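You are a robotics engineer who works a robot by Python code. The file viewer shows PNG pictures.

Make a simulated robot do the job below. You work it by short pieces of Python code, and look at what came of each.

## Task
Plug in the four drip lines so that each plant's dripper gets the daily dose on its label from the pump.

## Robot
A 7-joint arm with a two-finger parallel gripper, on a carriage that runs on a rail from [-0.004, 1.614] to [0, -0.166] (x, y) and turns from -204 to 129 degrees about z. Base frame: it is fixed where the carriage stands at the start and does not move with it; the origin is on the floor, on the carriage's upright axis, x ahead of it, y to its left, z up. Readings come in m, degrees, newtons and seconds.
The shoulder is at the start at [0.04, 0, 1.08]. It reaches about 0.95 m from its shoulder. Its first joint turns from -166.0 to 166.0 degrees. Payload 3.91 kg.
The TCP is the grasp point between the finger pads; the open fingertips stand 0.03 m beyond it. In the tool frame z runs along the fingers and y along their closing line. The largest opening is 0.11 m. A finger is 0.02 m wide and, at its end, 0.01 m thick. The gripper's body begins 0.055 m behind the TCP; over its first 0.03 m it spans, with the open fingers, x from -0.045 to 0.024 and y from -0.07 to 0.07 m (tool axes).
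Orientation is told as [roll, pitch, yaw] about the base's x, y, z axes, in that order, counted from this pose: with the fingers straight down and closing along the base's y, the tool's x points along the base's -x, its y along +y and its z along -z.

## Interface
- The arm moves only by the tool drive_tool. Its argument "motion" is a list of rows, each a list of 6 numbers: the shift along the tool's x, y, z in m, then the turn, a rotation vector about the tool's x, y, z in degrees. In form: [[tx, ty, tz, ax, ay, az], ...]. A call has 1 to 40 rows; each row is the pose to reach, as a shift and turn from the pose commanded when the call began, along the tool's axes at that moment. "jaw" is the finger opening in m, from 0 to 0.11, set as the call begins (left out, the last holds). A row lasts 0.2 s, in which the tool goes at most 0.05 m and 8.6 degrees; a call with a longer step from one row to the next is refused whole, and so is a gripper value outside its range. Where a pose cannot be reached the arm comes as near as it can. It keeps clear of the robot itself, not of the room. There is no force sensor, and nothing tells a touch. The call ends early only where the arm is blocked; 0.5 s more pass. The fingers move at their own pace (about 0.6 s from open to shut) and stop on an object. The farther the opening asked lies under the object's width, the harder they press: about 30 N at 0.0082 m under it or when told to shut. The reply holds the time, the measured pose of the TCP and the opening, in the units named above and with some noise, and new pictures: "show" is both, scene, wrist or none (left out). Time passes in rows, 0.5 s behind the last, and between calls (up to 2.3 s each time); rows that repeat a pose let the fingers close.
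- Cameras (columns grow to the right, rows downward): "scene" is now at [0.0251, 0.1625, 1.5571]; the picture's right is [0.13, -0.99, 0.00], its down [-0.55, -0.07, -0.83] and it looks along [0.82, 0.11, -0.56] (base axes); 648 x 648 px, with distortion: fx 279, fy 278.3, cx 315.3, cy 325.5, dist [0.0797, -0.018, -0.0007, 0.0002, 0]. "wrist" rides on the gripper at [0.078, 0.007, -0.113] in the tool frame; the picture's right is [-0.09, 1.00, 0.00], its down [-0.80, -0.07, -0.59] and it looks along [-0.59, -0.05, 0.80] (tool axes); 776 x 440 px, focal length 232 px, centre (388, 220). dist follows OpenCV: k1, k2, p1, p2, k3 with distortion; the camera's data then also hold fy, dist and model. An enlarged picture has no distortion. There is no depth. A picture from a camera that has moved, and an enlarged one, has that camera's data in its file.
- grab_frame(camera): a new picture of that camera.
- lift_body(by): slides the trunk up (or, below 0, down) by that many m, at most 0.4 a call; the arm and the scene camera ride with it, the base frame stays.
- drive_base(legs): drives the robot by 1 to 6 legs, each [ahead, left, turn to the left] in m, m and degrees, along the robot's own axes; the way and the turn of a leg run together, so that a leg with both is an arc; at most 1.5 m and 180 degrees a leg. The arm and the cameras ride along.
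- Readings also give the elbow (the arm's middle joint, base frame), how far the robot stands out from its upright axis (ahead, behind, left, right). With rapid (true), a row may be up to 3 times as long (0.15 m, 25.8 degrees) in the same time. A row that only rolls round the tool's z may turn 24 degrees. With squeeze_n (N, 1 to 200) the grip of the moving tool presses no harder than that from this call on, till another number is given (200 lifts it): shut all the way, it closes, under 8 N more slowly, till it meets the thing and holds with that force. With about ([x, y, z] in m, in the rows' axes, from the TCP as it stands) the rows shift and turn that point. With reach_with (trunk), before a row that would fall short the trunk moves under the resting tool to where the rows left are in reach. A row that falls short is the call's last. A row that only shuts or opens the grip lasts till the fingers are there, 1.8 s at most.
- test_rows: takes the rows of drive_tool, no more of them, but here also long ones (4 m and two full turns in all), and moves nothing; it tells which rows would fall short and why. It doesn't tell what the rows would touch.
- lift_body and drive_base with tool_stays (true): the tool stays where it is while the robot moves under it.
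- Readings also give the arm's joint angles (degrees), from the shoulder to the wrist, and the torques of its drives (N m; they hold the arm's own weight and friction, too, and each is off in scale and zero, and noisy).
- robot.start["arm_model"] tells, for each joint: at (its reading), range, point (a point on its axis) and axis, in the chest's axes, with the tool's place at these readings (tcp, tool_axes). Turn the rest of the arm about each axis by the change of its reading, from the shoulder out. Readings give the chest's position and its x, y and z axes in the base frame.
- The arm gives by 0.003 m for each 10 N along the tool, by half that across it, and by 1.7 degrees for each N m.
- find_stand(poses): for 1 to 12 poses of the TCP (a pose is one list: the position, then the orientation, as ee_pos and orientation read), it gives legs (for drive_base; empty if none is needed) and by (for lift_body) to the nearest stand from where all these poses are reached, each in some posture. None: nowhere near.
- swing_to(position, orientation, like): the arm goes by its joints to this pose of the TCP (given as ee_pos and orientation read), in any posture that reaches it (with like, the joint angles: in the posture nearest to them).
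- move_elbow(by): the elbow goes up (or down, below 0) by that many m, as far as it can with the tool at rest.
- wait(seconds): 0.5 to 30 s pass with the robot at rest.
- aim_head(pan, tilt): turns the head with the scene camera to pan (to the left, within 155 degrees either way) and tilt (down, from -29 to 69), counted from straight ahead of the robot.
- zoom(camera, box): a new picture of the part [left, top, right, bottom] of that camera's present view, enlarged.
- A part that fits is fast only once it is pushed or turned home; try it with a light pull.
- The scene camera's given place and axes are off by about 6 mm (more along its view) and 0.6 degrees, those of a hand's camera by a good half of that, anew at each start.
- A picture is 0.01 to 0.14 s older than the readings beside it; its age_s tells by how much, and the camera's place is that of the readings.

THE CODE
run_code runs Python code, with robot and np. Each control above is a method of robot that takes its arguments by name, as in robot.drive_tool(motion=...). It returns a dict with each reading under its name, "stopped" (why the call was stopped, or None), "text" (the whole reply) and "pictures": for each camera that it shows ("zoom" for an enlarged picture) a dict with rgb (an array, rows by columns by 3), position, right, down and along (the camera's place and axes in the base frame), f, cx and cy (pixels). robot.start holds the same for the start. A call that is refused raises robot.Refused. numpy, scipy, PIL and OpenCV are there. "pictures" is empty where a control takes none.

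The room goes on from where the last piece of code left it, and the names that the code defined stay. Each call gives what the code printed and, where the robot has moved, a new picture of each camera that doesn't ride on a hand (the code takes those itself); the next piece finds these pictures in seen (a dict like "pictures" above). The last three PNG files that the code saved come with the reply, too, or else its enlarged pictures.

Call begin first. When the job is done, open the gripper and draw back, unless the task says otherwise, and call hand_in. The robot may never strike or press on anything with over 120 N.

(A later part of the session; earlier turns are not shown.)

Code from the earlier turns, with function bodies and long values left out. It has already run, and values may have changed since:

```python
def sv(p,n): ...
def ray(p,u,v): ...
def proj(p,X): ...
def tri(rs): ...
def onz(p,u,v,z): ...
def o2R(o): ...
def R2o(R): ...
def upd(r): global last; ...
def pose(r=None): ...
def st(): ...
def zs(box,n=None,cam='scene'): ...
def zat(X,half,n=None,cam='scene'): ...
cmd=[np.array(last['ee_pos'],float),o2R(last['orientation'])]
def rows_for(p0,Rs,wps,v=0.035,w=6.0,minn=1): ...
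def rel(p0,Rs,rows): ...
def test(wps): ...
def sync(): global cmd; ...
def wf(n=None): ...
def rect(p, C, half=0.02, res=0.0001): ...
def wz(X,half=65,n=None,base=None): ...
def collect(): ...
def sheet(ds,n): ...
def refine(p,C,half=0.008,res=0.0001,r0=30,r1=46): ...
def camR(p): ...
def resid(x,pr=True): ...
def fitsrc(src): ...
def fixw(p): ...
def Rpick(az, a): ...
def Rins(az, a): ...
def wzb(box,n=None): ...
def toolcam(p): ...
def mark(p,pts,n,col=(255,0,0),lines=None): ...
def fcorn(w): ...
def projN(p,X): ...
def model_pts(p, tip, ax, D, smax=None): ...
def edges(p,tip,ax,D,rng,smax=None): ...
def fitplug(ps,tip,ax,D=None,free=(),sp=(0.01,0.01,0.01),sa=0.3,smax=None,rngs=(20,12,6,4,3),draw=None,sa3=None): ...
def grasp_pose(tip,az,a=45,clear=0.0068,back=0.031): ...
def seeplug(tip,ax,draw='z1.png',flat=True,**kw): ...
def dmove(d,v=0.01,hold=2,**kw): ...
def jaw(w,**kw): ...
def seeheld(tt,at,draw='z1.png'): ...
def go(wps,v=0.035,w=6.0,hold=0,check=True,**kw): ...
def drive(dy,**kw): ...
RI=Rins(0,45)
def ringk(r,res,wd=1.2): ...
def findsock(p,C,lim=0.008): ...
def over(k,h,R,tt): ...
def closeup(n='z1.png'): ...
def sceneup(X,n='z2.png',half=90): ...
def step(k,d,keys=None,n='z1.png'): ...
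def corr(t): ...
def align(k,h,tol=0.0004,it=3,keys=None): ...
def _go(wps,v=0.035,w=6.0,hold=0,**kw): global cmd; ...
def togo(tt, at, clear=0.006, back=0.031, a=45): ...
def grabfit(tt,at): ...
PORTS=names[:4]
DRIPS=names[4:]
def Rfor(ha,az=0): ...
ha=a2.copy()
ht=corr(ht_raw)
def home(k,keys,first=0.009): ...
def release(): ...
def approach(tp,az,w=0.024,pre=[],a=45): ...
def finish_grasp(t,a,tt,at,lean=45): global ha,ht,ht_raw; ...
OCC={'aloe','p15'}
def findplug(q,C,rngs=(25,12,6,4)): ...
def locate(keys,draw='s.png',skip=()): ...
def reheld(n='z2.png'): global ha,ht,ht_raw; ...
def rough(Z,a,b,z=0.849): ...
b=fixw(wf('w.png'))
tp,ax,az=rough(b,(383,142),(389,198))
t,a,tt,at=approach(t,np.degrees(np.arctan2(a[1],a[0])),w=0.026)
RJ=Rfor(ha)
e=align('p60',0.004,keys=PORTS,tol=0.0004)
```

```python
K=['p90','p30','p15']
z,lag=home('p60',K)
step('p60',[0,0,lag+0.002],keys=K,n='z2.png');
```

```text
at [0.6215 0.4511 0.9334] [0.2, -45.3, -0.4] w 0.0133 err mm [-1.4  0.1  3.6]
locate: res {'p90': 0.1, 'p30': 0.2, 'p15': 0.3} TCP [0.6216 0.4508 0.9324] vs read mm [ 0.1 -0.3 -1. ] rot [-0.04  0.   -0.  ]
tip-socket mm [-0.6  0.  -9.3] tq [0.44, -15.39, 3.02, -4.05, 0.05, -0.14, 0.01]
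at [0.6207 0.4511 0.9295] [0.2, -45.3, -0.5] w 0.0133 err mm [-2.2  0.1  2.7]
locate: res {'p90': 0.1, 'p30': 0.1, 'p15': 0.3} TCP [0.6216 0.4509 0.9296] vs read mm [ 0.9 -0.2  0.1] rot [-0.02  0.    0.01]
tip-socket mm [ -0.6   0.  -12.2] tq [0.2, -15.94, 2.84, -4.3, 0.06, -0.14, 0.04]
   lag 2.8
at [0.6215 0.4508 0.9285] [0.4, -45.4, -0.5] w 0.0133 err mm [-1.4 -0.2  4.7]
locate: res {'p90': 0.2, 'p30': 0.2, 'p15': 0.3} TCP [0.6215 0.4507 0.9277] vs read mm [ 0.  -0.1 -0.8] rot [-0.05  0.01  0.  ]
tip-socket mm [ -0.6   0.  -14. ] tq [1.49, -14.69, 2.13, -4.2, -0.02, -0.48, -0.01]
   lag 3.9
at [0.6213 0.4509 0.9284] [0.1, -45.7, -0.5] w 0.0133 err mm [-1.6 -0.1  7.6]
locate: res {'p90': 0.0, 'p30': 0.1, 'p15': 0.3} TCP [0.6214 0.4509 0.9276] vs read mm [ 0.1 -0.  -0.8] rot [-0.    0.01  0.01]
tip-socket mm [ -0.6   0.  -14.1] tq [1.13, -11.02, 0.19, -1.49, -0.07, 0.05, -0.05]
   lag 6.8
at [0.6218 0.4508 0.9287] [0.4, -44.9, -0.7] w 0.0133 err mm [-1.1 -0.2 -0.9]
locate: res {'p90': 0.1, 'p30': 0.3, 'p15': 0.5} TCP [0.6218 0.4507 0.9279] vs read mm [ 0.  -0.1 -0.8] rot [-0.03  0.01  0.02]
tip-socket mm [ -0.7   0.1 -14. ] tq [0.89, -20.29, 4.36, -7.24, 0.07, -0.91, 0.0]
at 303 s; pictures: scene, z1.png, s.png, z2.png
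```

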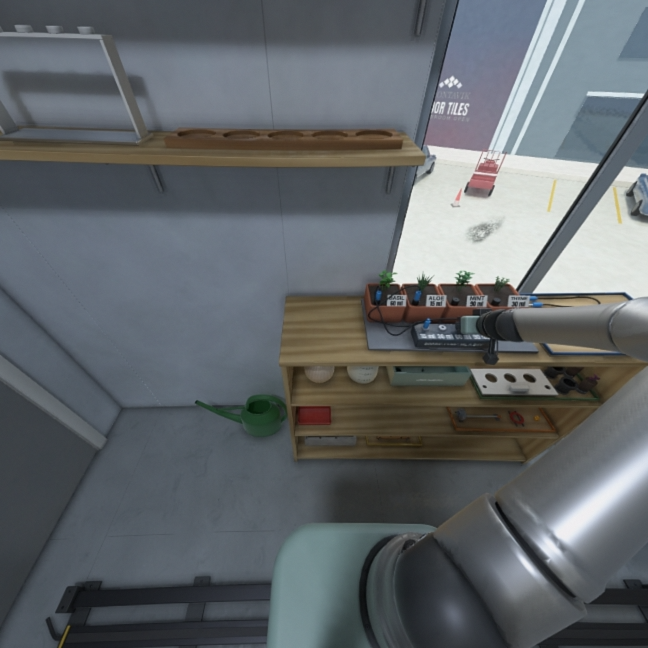

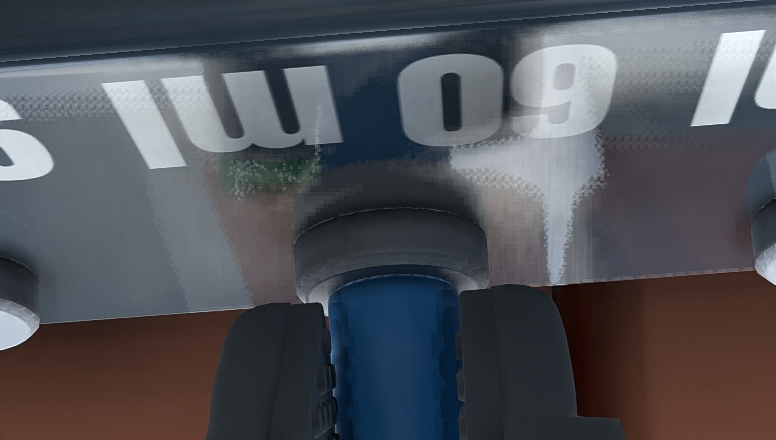

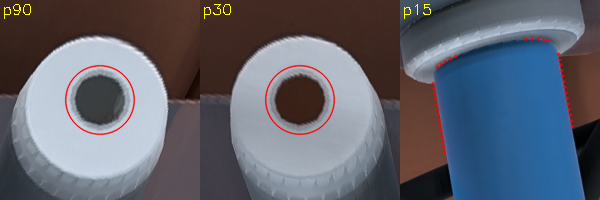

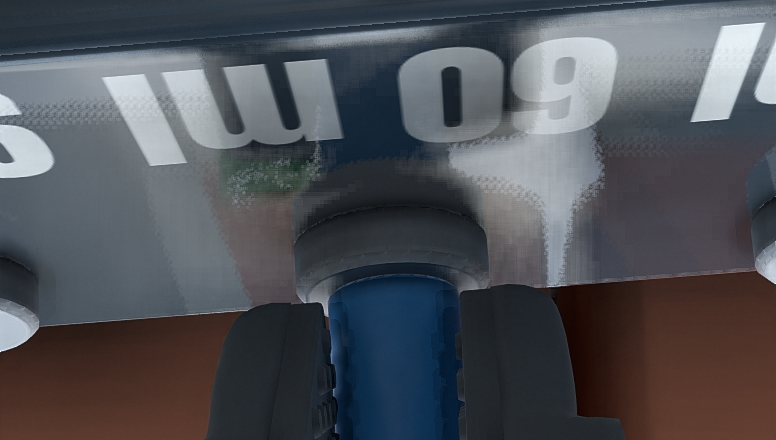

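```python
OCC.add('p60'); release(); p=wf('w.png')
go([([0.50,0.42,1.10],Rins(0,60))],hold=1)
drive(-0.45)
Z=zat([0.68,0.55,0.92],75,'z1.png'); Z2=zat([0.72,0.03,0.86],65,'z2.png')
for by in [0.15,0.05,-0.05]:
    pass
for x_,az_ in [(0.7335,90),(0.767,90),(0.80,90),(0.80,75),(0.80,65),(0.8337,60)]:
    P,R=grasp_pose([x_,0.146,0.852],az_)
    print(x_,az_,robot.find_stand(poses=[list(map(float,np.r_[P,R2o(R)])),list(map(float,np.r_[P+[0,0,0.05],R2o(R)]))])['text'])
```

```text
at [0.6216 0.4509 0.9286] [0.2, -45.2, -0.5] w 0.0133 err mm [-1.3 -0.1  2. ]
width 0.0225 [0.6226, 0.4506, 0.9261]
at [0.5303 0.4506 0.9789] [0.1, -45.1, -0.2] w 0.0225 err mm [-0.8  0.1 -0.2]
at [0.4984 0.4207 1.099 ] [0.0, -30.0, 0.0] w 0.0225 err mm [-1.6  0.7 -1. ]
[0.0004, 0.304, -0.1] [0.5006, -0.0308, 1.0981]
0.7335 90 legs: [[0.0012, -0.2962, 0.0]]
by: 0.0
0.767 90 legs: None
by: None
0.8 90 legs: None
by: None
0.8 75 legs: None
by: None
0.8 65 legs: [[0.0012, -0.2962, 0.0]]
by: 0.0
0.8337 60 legs: [[0.0012, -0.2962, 0.0]]
by: 0.0
at 312 s; pictures: scene, w.png, z1.png, z2.png
```

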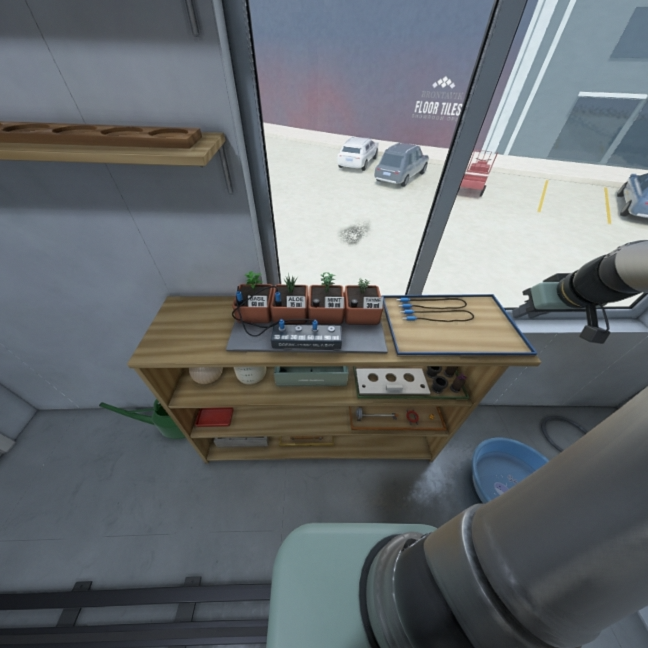

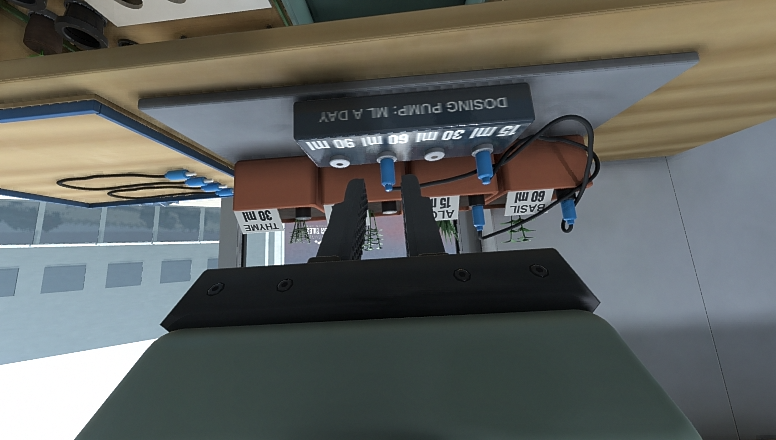

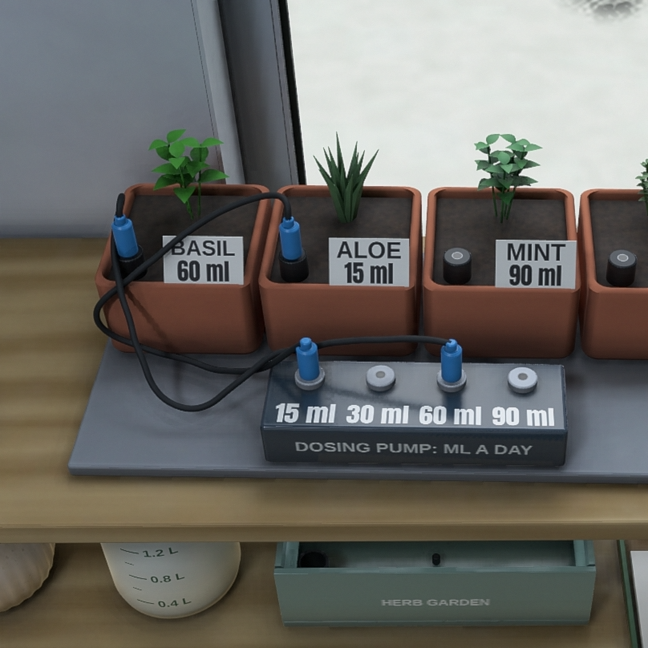

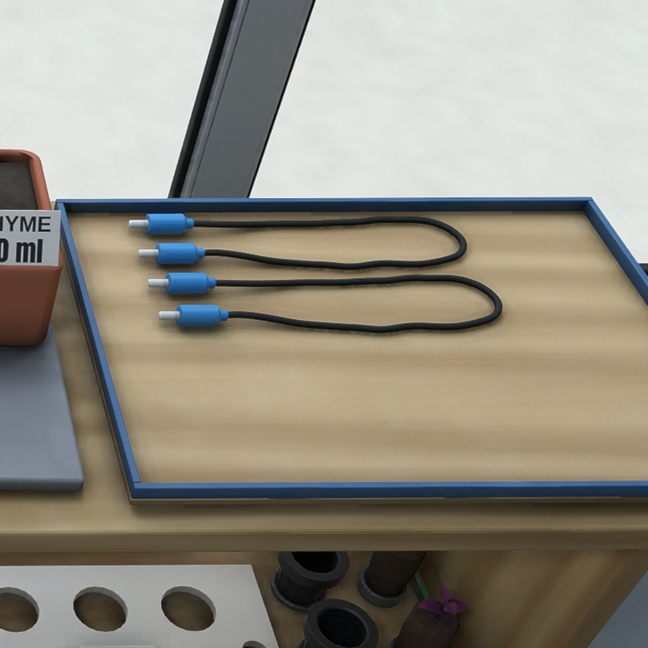

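```python
go([([0.52,0.2,1.10],Rins(0,75))],hold=1)
drive(-0.30)
t,a,tt,at=approach([0.7338,0.146,0.852],90,pre=[([0.62,0.05,1.05],Rpick(60,15))]); st()
finish_grasp(t,a,tt,at)
```

```text
at [0.5201 0.2003 1.1007] [-0.2, -15.1, -0.3] w 0.0225 err mm [0.1 0.3 0.7]
[0.0028, 0.0021, -0.2] [0.5202, -0.0984, 1.099]
at [0.7326 0.102  0.8958] [0.0, 44.9, -90.1] w 0.0247 err mm [-1.2  1.6  1.7]
tip [0.7319 0.1468 0.853 ] ax [-0.0008  1.     -0.0017] med px 0.07 {}
  tool frame [ 0.0023 -0.0005  0.0616] [ 0.708  -0.0018  0.7062]
{'time_s': 324.0, 'ee_pos': [0.7326, 0.102, 0.8958], 'orientation': [0.0, 44.9, -90.1], 'width': 0.0247, 'joint angles': [14.3, 69.6, 24.8, 52.9, 23.9, 65.4, 74.5], 'joint torques': [1.0, -25.5, 2.95, -7.03, 0.83, 0.0, 0.04], 'elbow': [0.4013, -0.0724, 1.177], 'robot x, y, heading': [-0.0014, 0.0033, -0.2], 'chest position': [-0.0004, 0.0038, 1.0786]}
down [-0.0005 -0.0005 -0.0199]
at [0.7341 0.1012 0.875 ] [0.0, 44.9, -90.1] w 0.0247 err mm [0.8 1.3 0.8]
tip [0.7328 0.1458 0.8524] ax [-0.0002  1.     -0.0017] med px 0.14 {}
  tool frame [ 0.0157 -0.0007  0.0476] [ 0.7077 -0.0006  0.7065]
left [-0.0007 -0.0009 -0.0005] [1.09, -26.06, 2.87, -7.02, 0.76, 0.1, 0.03]
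width 0.0136 [0.7341, 0.1012, 0.8751]
tip [0.0167 0.0003 0.0467] ax [ 0.7278 -0.0037  0.6857] med px 0.12 {}
  lean 43.29 side -0.21
raw tip [0.0162 0.0002 0.0481] held fit [0.0167 0.0003 0.0467]
at 326 s; pictures: scene, z2.png, z1.png
```

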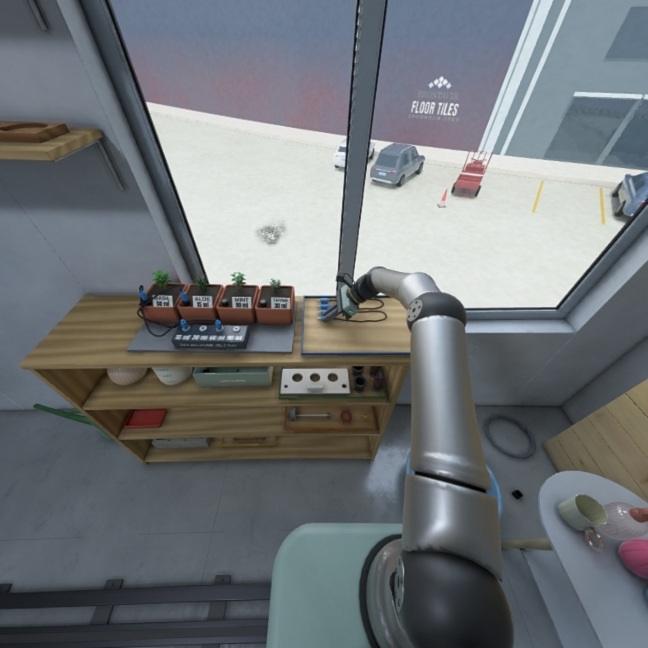

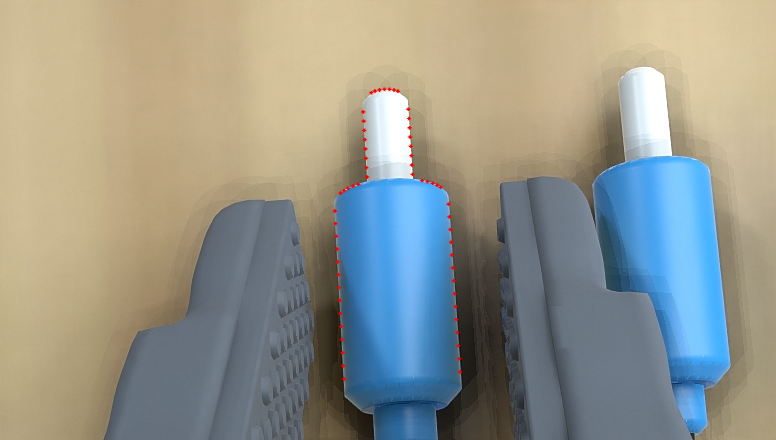

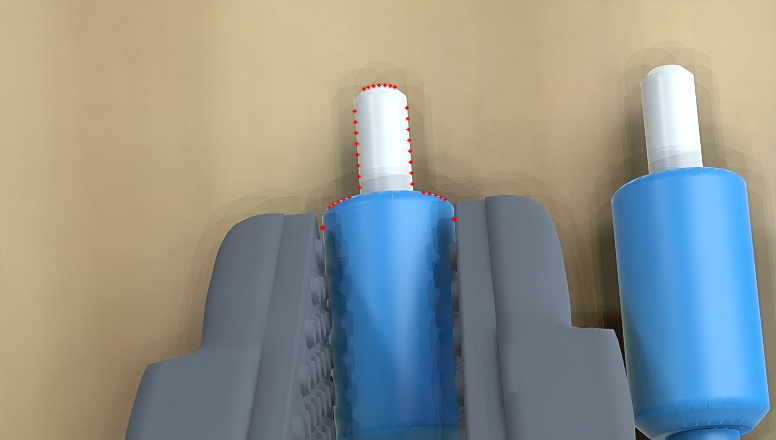

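```python
go([(cmd[0]+[-0.005,0,0.03],cmd[1]),([0.56,0.06,0.94],cmd[1]),([0.50,0.04,1.04],cmd[1])],v=0.015,w=4,hold=1)
drive(0.25,tool_stays=True)
Z=zat([0.66,0.03,0.92],75,'z1.png')
go([([0.55,0.06,1.20],Rpick(90,30))],v=0.015,w=4,hold=2)
Z=zat([0.62,0.05,1.0],100,'z2.png')
```

```text
at [0.5014 0.0403 1.0416] [0.0, 44.9, -90.1] w 0.0136 err mm [1.4 0.3 1.6]
[-0.0019, 0.2529, -0.1] [0.5005, 0.0422, 1.0414]
at [0.5489 0.0603 1.1993] [-0.1, 30.3, -90.2] w 0.0136 err mm [-1.1  0.3 -0.7]
at 340 s; pictures: scene, z1.png, z2.png
```

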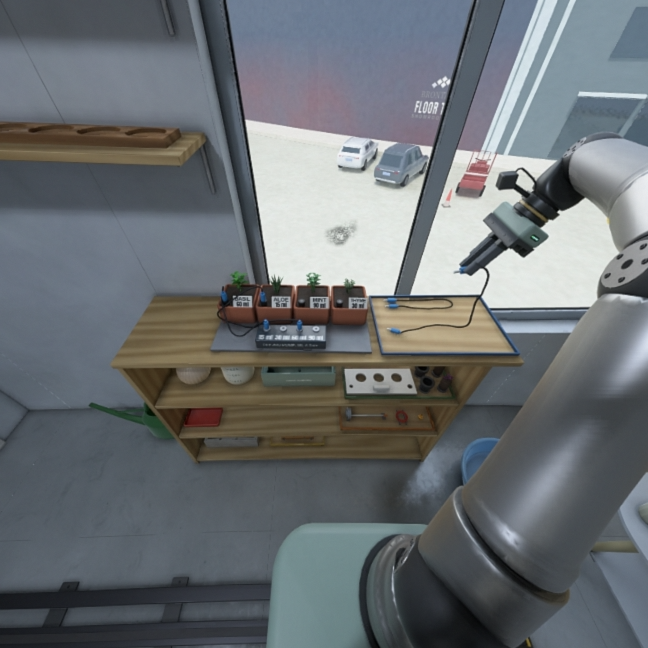

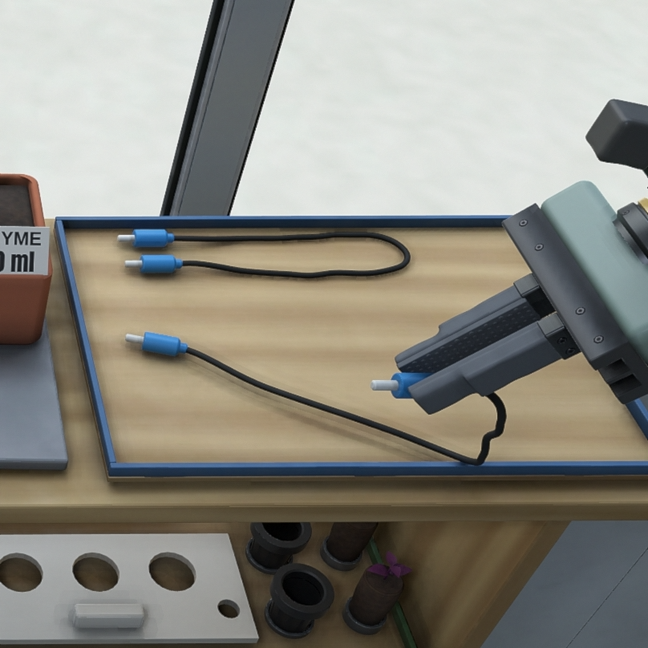

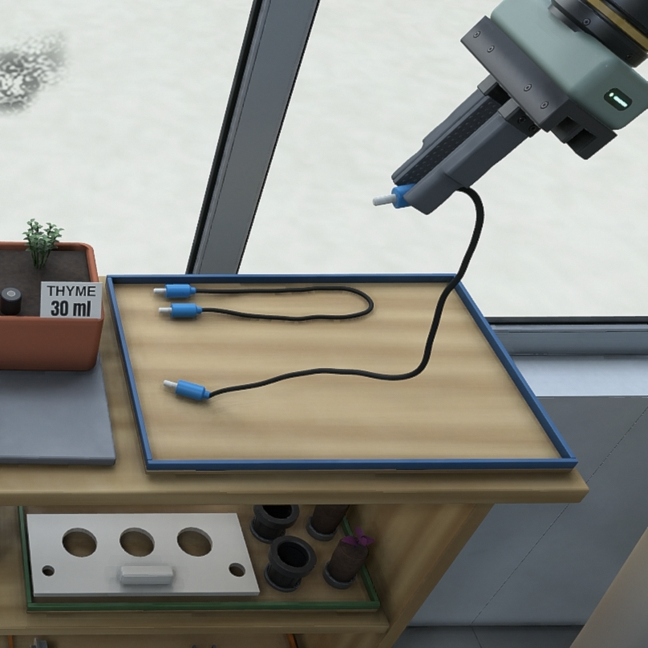

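```python
go([([0.58,0.09,1.31],Rpick(80,25)),([0.56,0.06,1.36],RI)],v=0.012,w=4,hold=10)
Z=zat([0.6,0.05,1.1],130,'z1.png')
go([([0.565,0.0,1.31],RI)],v=0.008,hold=10)
Z=zat([0.6,0.0,1.05],130,'z2.png'); st()
```

```text
at [0.5599 0.0588 1.3609] [-0.2, -44.9, 0.0] w 0.0136 err mm [-0.1 -1.2  0.9]
at [ 0.564  -0.0005  1.3101] [-0.2, -44.9, 0.0] w 0.0136 err mm [-1.  -0.5  0.1]
{'time_s': 357.2, 'ee_pos': [0.564, -0.0005, 1.3101], 'orientation': [-0.2, -44.9, 0.0], 'width': 0.0136, 'joint angles': [60.3, 10.0, 31.2, 86.2, 22.6, 47.7, -41.1], 'joint torques': [1.0, -11.86, 0.27, -9.18, 0.47, -0.83, 0.0], 'elbow': [0.1046, 0.1769, 1.4484], 'robot x, y, heading': [-0.0019, 0.2527, -0.1], 'chest position': [-0.0011, 0.2532, 1.0777]}
at 357 s; pictures: scene, z1.png, z2.png
```

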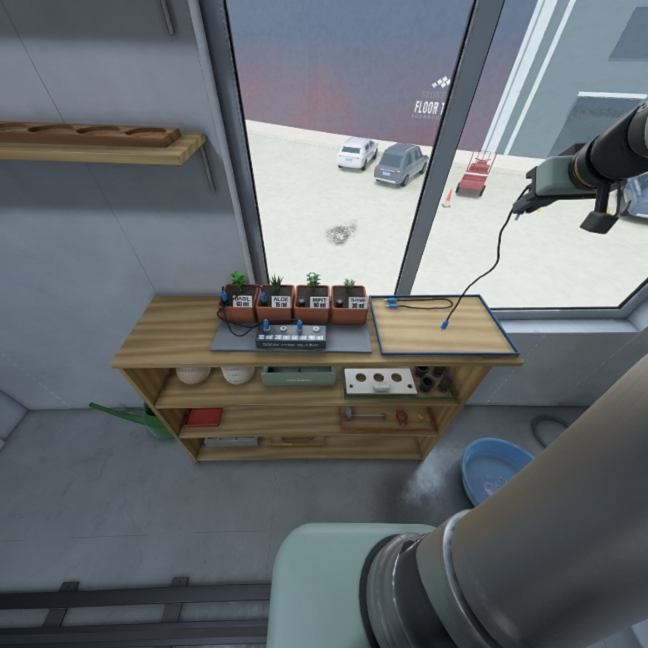

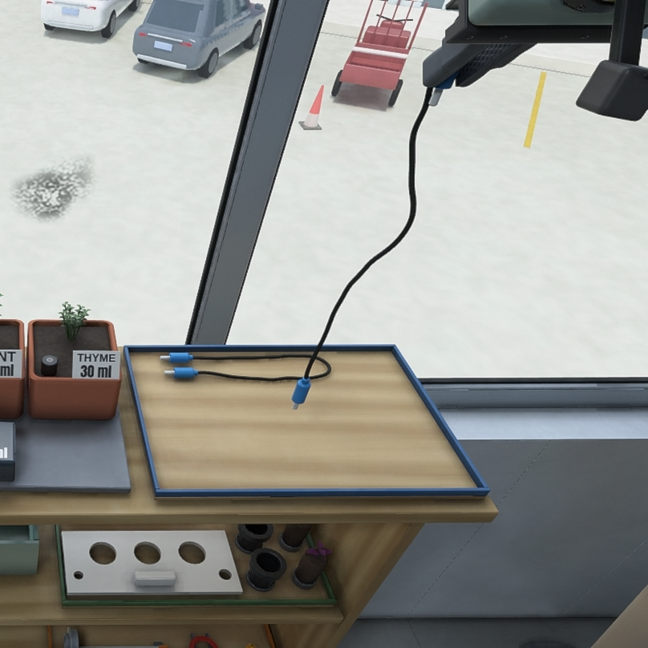

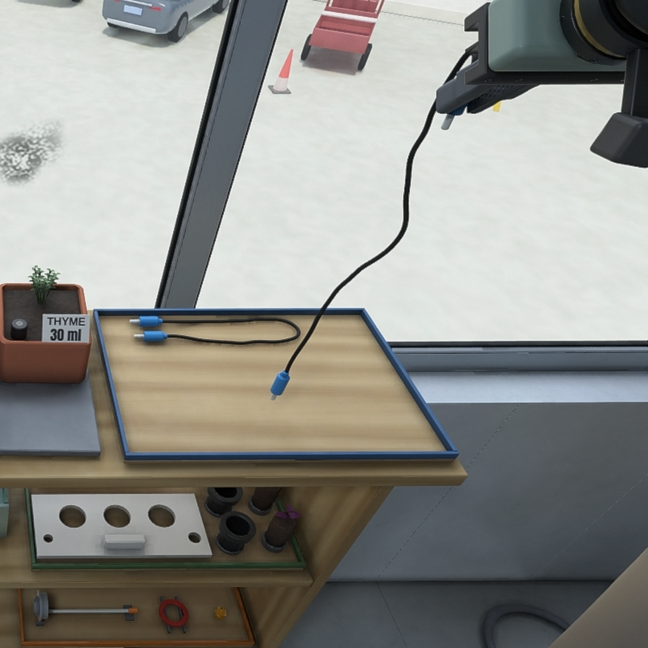

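```python
go([([0.565,0.0,1.265],RI),([0.565,0.06,1.225],RI),([0.565,0.14,1.165],RI),([0.59,0.24,1.10],RI)],v=0.01,hold=2)
drive(0.35,tool_stays=True)
Z=zat([0.66,0.16,0.94],70,'z1.png'); p=wf('w.png')
```

```text
at [0.5902 0.2399 1.1005] [-0.2, -44.9, 0.0] w 0.0136 err mm [ 0.2 -0.1  0.5]
[0.0005, 0.606, -0.2] [0.59, 0.2413, 1.1003]
at 374 s; pictures: scene, z1.png, w.png
```

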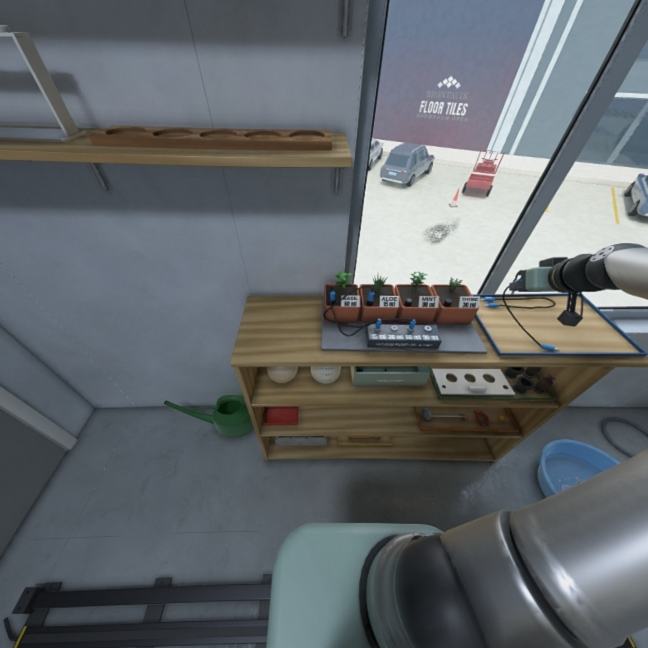

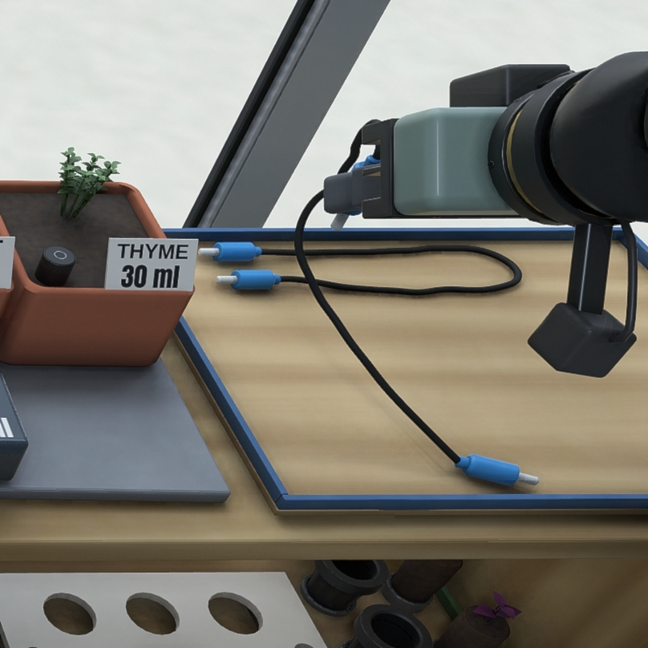

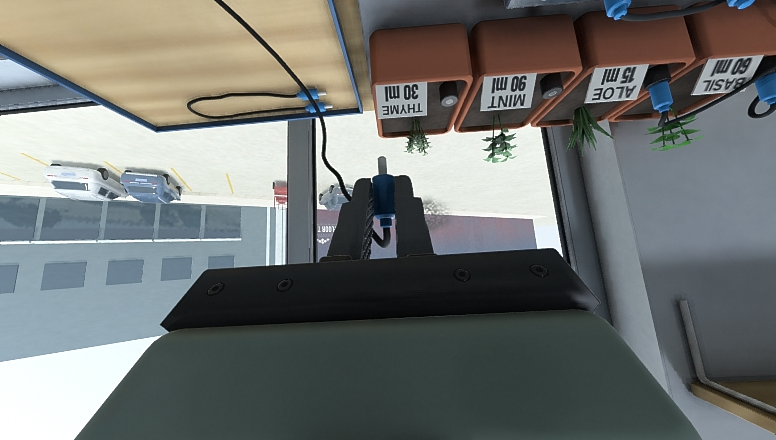

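```python
RJ=Rfor(ha)
go([(over('thyme',0.08,RJ,ht),RJ),(over('thyme',0.014,RJ,ht),RJ)],v=0.012,hold=3)
reheld()
e=align('thyme',0.004,keys=DRIPS[:3],tol=0.0004)
step('thyme',[-e[0]*0.7,-e[1]*0.7,-0.008-e[2]],keys=['mint','aloe']);
```

```text
at [0.7055 0.3216 0.9968] [0.6, -44.9, -0.4] w 0.0136 err mm [ 1.1  0.8 -0.9]
tip [0.0152 0.0003 0.0492] ax [ 0.6329 -0.0037  0.7743] med px 0.07 {}
  lean 50.74 side -0.21
locate: res {'thyme': 0.1, 'mint': 0.1, 'aloe': 0.2} TCP [0.7048 0.3211 0.9976] vs read mm [-0.7 -0.5  0.8] rot [ 0.    0.   -0.02]
   e mm [ 0.5   0.57 10.24] pin [ 0.049   0.0033 -0.9988]
at [0.7043 0.3203 0.9879] [0.6, -44.9, -0.4] w 0.0136 err mm [0.4 0.  0.4]
locate: res {'thyme': 0.1, 'mint': 0.2, 'aloe': 0.2} TCP [0.7039 0.3201 0.9872] vs read mm [-0.4 -0.2 -0.7] rot [-0.05  0.01  0.01]
   e mm [-0.42 -0.43 -0.09] pin [ 0.0488  0.0034 -0.9988]
at [0.7043 0.3203 0.988 ] [0.6, -44.9, -0.4] w 0.0136 err mm [-0.  -0.4  0.4]
locate: res {'thyme': 0.1, 'mint': 0.2, 'aloe': 0.2} TCP [0.7039 0.3201 0.9873] vs read mm [-0.4 -0.2 -0.7] rot [-0.05  0.01  0.01]
   e mm [-0.41 -0.43 -0.02] pin [ 0.0488  0.0035 -0.9988]
at [0.7039 0.3224 0.9887] [0.6, -44.9, -0.4] w 0.0136 err mm [-0.8  1.3  1.1]
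at [0.7058 0.3203 0.981 ] [0.5, -45.2, -0.3] w 0.0136 err mm [ 0.8 -1.1  1.4]
locate: res {'mint': 0.0} TCP [0.7053 0.3207 0.9803] vs read mm [-0.5  0.4 -0.7] rot [-0.  0. -0.]
tip-socket mm [ 1.2  0.1 -2.9] tq [0.1, -20.22, 4.18, -5.79, 0.23, -0.23, 0.05]
at 385 s; pictures: scene, z2.png, s.png, z1.png
```

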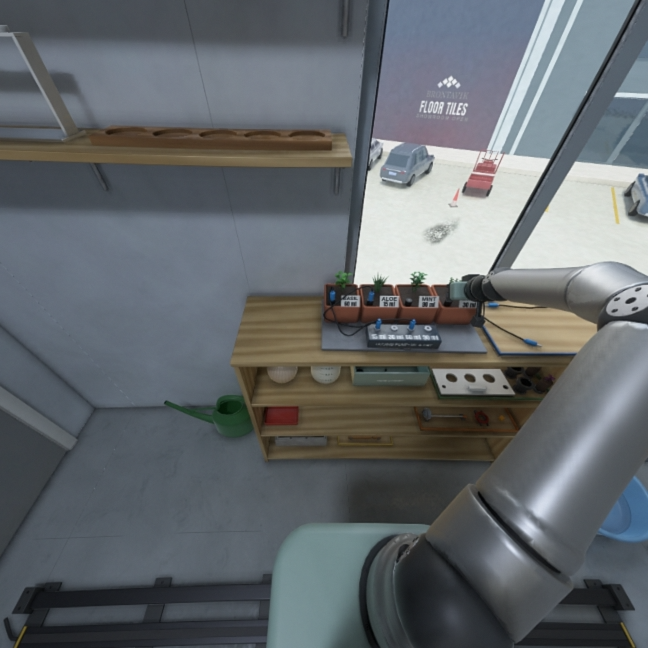

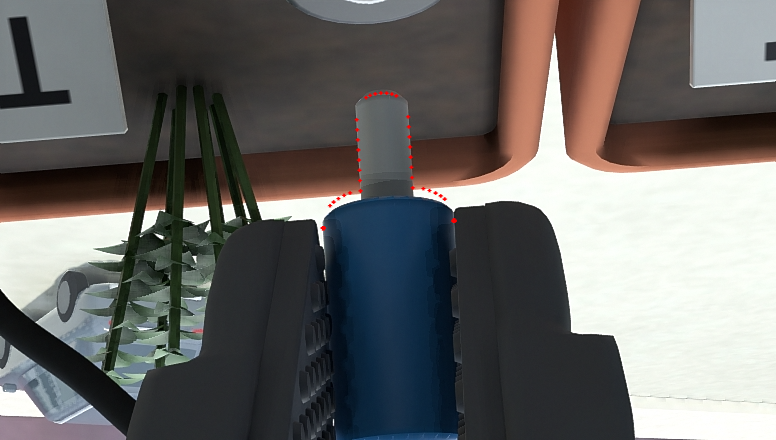

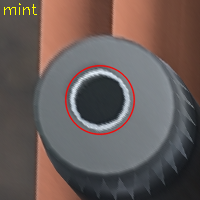

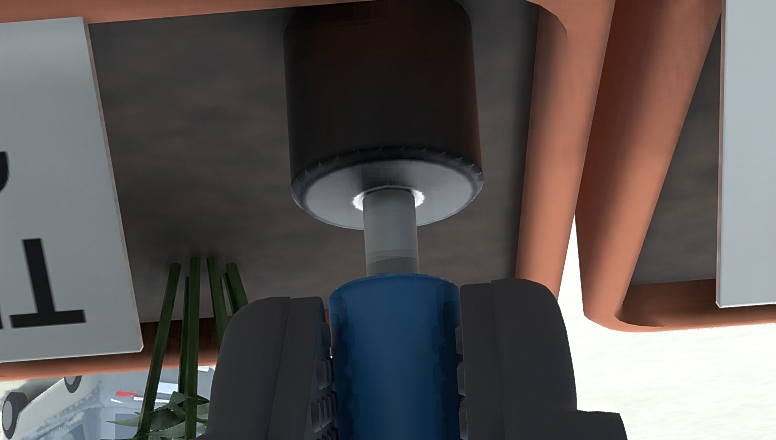

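```python
dmove([-0.0004,0,0],check=False)
z,lag=home('thyme',['mint'])
step('thyme',[0,0,lag+0.002],keys=['mint'],n='z2.png');
```

```text
at [0.7058 0.3202 0.9809] [0.5, -45.2, -0.3] w 0.0136 err mm [ 1.2 -1.2  1.3]
at [0.705  0.3202 0.9732] [0.4, -45.5, -0.3] w 0.0136 err mm [ 0.4 -1.2  2.6]
locate: res {'mint': 0.0} TCP [0.7051 0.3209 0.9741] vs read mm [0.1 0.7 0.9] rot [ 0. -0.  0.]
tip-socket mm [ 1.2  0.2 -9. ] tq [-0.64, -16.98, 2.78, -3.31, 0.11, 0.63, 0.07]
at [0.7045 0.3219 0.9726] [0.2, -45.6, -0.2] w 0.0136 err mm [-0.1  0.5  5. ]
locate: res {'mint': 0.0} TCP [0.705  0.3211 0.9731] vs read mm [ 0.5 -0.8  0.5] rot [ 0. -0.  0.]
tip-socket mm [  1.2   0.3 -10. ] tq [-0.4, -15.13, 2.33, -2.27, 0.08, 0.88, 0.02]
   lag 5.5
at [0.7046 0.3212 0.9698] [0.3, -45.6, -0.2] w 0.0136 err mm [-0.  -0.2  5.2]
locate: res {'mint': 0.0} TCP [0.7049 0.3209 0.9692] vs read mm [ 0.3 -0.3 -0.6] rot [-0.  0. -0.]
tip-socket mm [  1.1   0.2 -13.9] tq [-0.39, -16.07, 2.87, -2.98, 0.1, 0.65, 0.06]
   lag 4.6
at [0.7043 0.3212 0.9695] [0.1, -46.0, -0.1] w 0.0136 err mm [-0.3 -0.2  7.9]
locate: res {'mint': 0.0} TCP [0.7046 0.321  0.9689] vs read mm [ 0.3 -0.2 -0.6] rot [-0.  0. -0.]
tip-socket mm [  1.1   0.2 -14.1] tq [0.13, -13.09, 1.27, -0.97, 0.03, 1.55, 0.02]
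   lag 7.3
at [0.705  0.321  0.9701] [0.6, -44.9, -0.3] w 0.0136 err mm [ 0.4 -0.4 -0.8]
locate: res {'mint': 0.0} TCP [0.7052 0.3206 0.9694] vs read mm [ 0.2 -0.4 -0.7] rot [-0. -0. -0.]
tip-socket mm [  0.9   0.1 -13.9] tq [0.09, -23.89, 5.29, -8.23, 0.26, -1.08, 0.07]
at 391 s; pictures: scene, z1.png, s.png, z2.png
```

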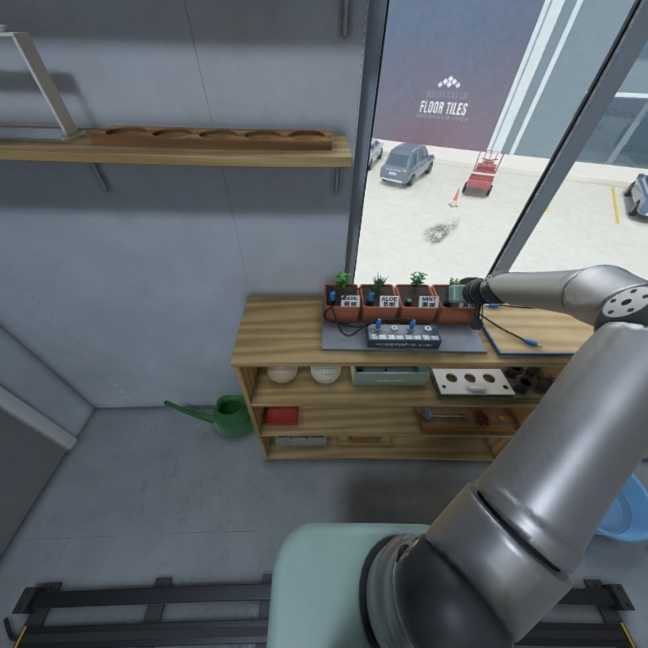

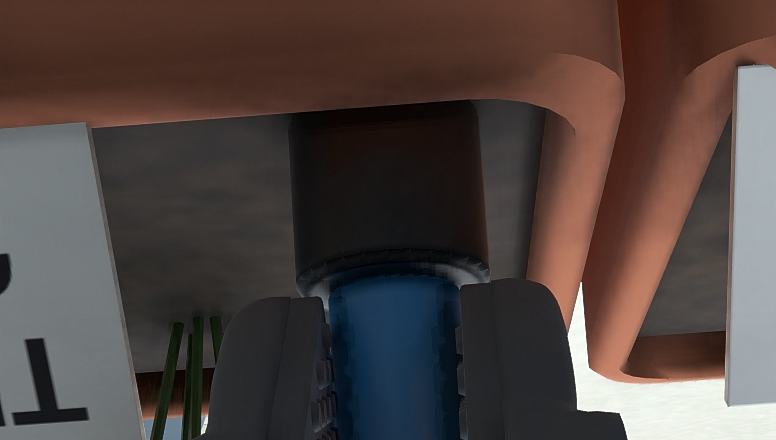

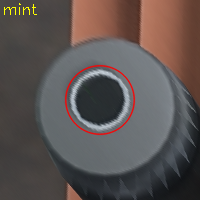

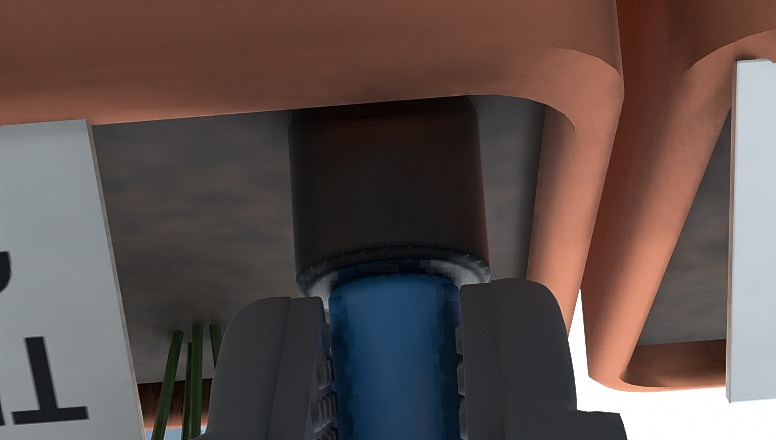

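```python
OCC.add('thyme'); release(); p=wf('w.png')
go([([0.55,0.28,1.12],Rins(0,60))],hold=1)
Z=zat([0.66,0.16,0.88],60,'z1.png')
```

```text
at [0.7049 0.3211 0.97  ] [0.4, -45.1, -0.3] w 0.0136 err mm [ 0.3 -0.3  2.1]
width 0.0217 [0.7054, 0.3213, 0.9692]
at [0.6123 0.3201 1.0205] [0.4, -45.1, -0.3] w 0.0217 err mm [-0.3 -1.   0.2]
at [0.5503 0.2792 1.1214] [0.0, -30.0, 0.2] w 0.0217 err mm [ 0.3 -0.8  1.4]
at 398 s; pictures: scene, w.png, z1.png
```

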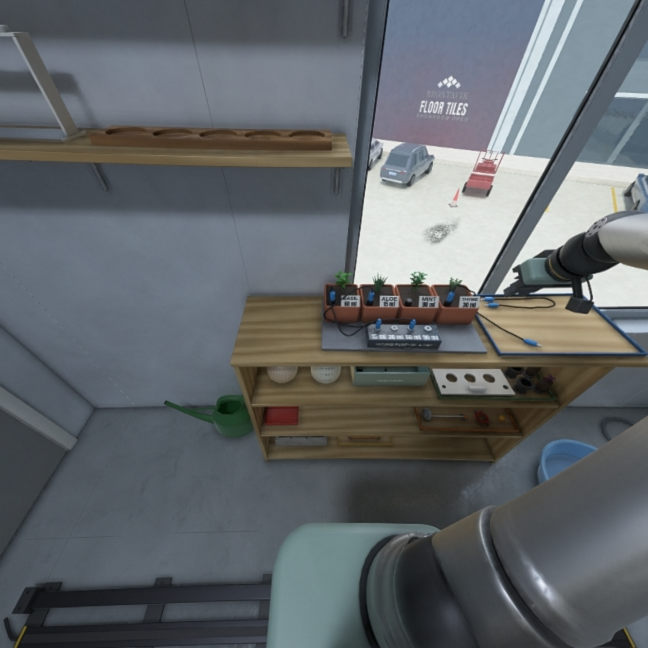

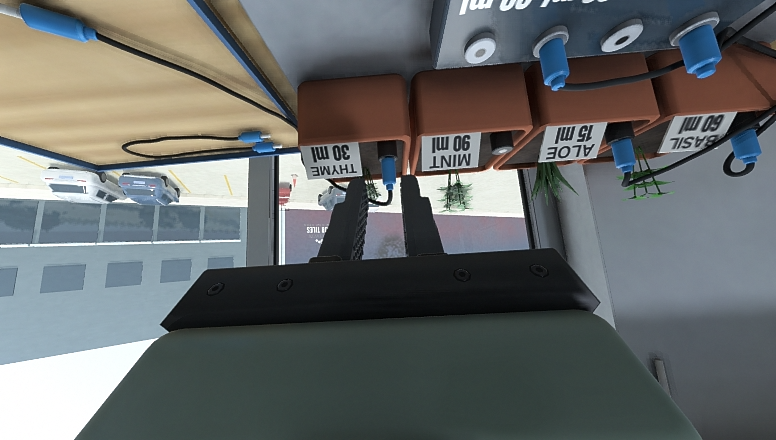

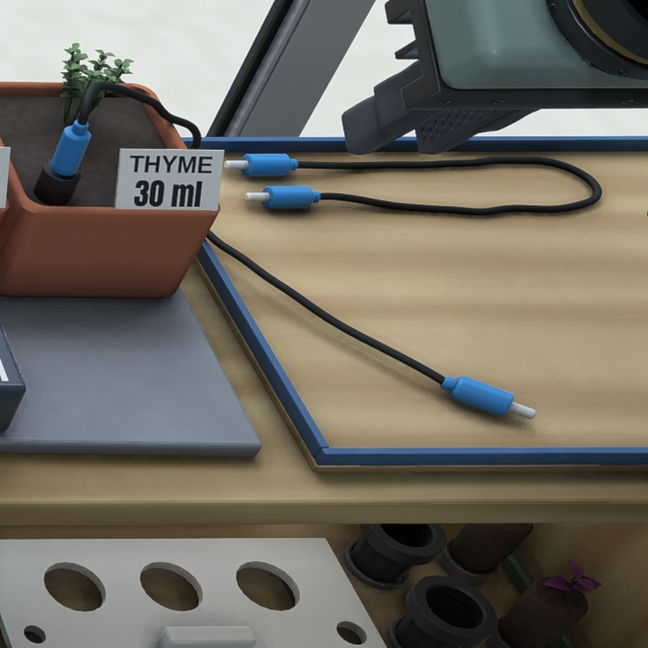

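```python
tp,ax,az=rough(Z,(536,414),(443,381),0.853)
drive(-0.35)
P,R=grasp_pose(tp,az,a=10,clear=0.006,back=0.036)
go([([0.60,0.05,1.06],Rpick(-60,-10)),(P+[0,0,0.05],R)],v=0.03,w=6,hold=3,jaw=0.028); st()
b=fixw(wf('w.png')); print(proj(b,tp))
t,a,tt,at=seeplug(tp,ax,'z1.png')
```

```text
[0.6115 0.0491 0.853 ] [0.6378 0.0907 0.853 ] -122.25040361014516 0.04921715783770838
[-0.0037, 0.2547, 0.2] [0.5511, -0.0699, 1.1201]
at [0.6272 0.0759 0.9288] [0.0, 10.0, 57.8] w 0.0285 err mm [-1.1  0.3  0.5]
{'time_s': 407.9, 'ee_pos': [0.6272, 0.0759, 0.9288], 'orientation': [0.0, 10.0, 57.8], 'width': 0.0285, 'joint angles': [35.0, 53.5, 36.5, 76.7, -41.8, 67.0, -47.3], 'joint torques': [1.31, -22.62, 3.94, -6.45, -0.14, 0.03, -0.04], 'elbow': [0.3163, 0.0869, 1.2793], 'robot x, y, heading': [-0.0037, 0.2542, 0.2], 'chest position': [-0.0005, 0.2553, 1.0782]}
[381.2417 141.2602]
tip [0.6071 0.0495 0.8929] ax [-0.3982 -0.9173 -0.    ] med px 0.0 {}
  tool frame [0.0265 0.0033 0.0407] [ 0.9736 -0.1508  0.1713]
at 408 s; pictures: scene, w.png, z1.png
```

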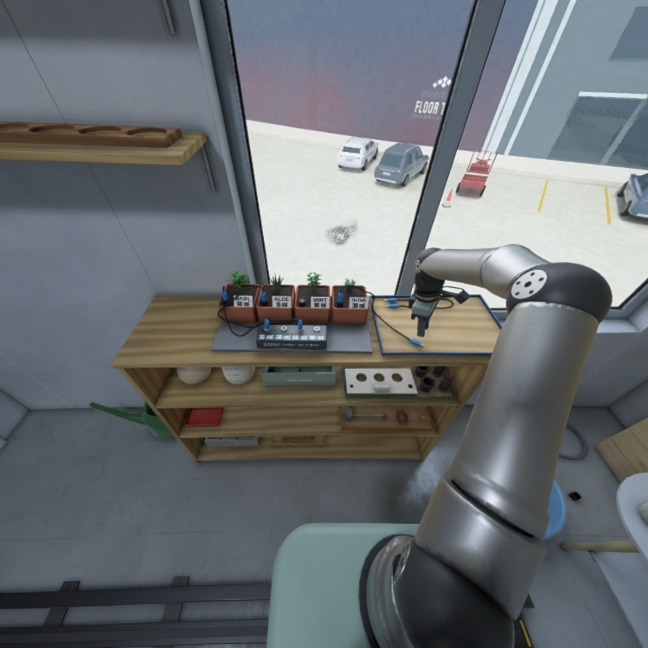

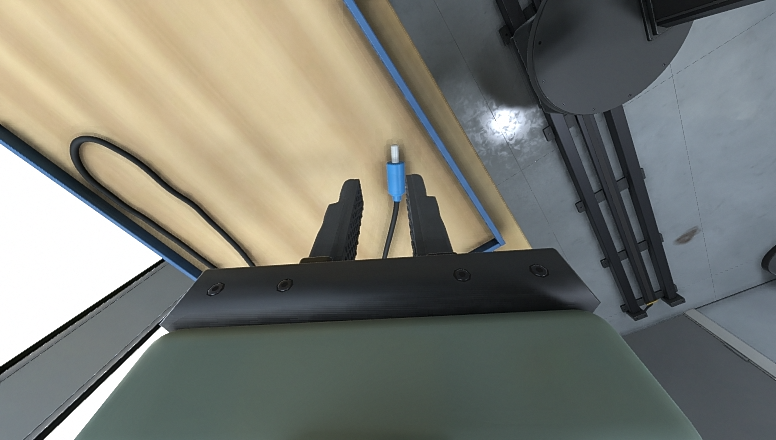

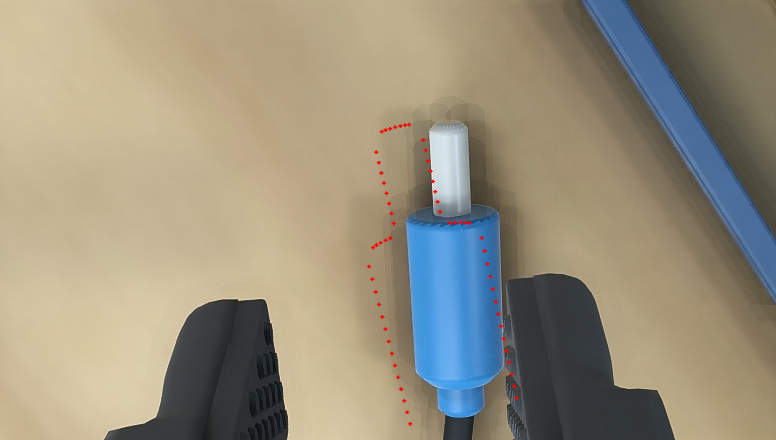

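```python
tp,ax,az=rough(b,(394.5,145),(397,202),0.853)
t,a,tt,at=seeplug(tp,ax,'z2.png')
assert abs(t[2]-0.852)<0.004
d=togo(tt,at,clear=0.005,back=0.036,a=10); print(d)
dmove([d[0],d[1],d[2]*0.4],v=0.008,hold=0); dmove([0,0,d[2]*0.6],v=0.008); jaw(0.0)
z0=cmd[0][2]
go([(cmd[0]+[0,0,0.006],cmd[1]),([0.625,0.07,z0+0.006],Rpick(-88,10)),([0.625,0.07,z0],Rpick(-88,10))],v=0.008,w=4,hold=2)
jaw(0.026); dmove([0,0,0.05],v=0.012)
b=fixw(wf('w.png')); Z=zat([0.66,0.16,0.88],60,'z1.png')
```

```text
[0.6048 0.0578 0.853 ] [0.6322 0.0987 0.853 ] -123.7943719559303 0.0492594032210893
tip [0.6055 0.0591 0.8519] ax [-0.554  -0.8325 -0.0004] med px 0.15 {}
  tool frame [0.0122 0.0098 0.0798] [0.9845 0.0262 0.1736]
[-0.0046  0.0094 -0.0502]
at [0.6234 0.0852 0.9084] [0.0, 9.9, 57.9] w 0.0285 err mm [-0.3  0.2  0.2]
at [0.6243 0.0856 0.8787] [0.1, 10.0, 57.9] w 0.0285 err mm [0.6 0.6 0.6]
width 0.0137 [0.6243, 0.0856, 0.8787]
at [0.6243 0.0703 0.8782] [0.1, 10.0, 92.0] w 0.0136 err mm [-0.7  0.3  0.1]
width 0.0255 [0.6241, 0.0702, 0.8782]
at [0.6239 0.0697 0.9281] [0.1, 10.0, 92.0] w 0.0255 err mm [-1.1 -0.3  0. ]
at 416 s; pictures: scene, z2.png, w.png, z1.png
```

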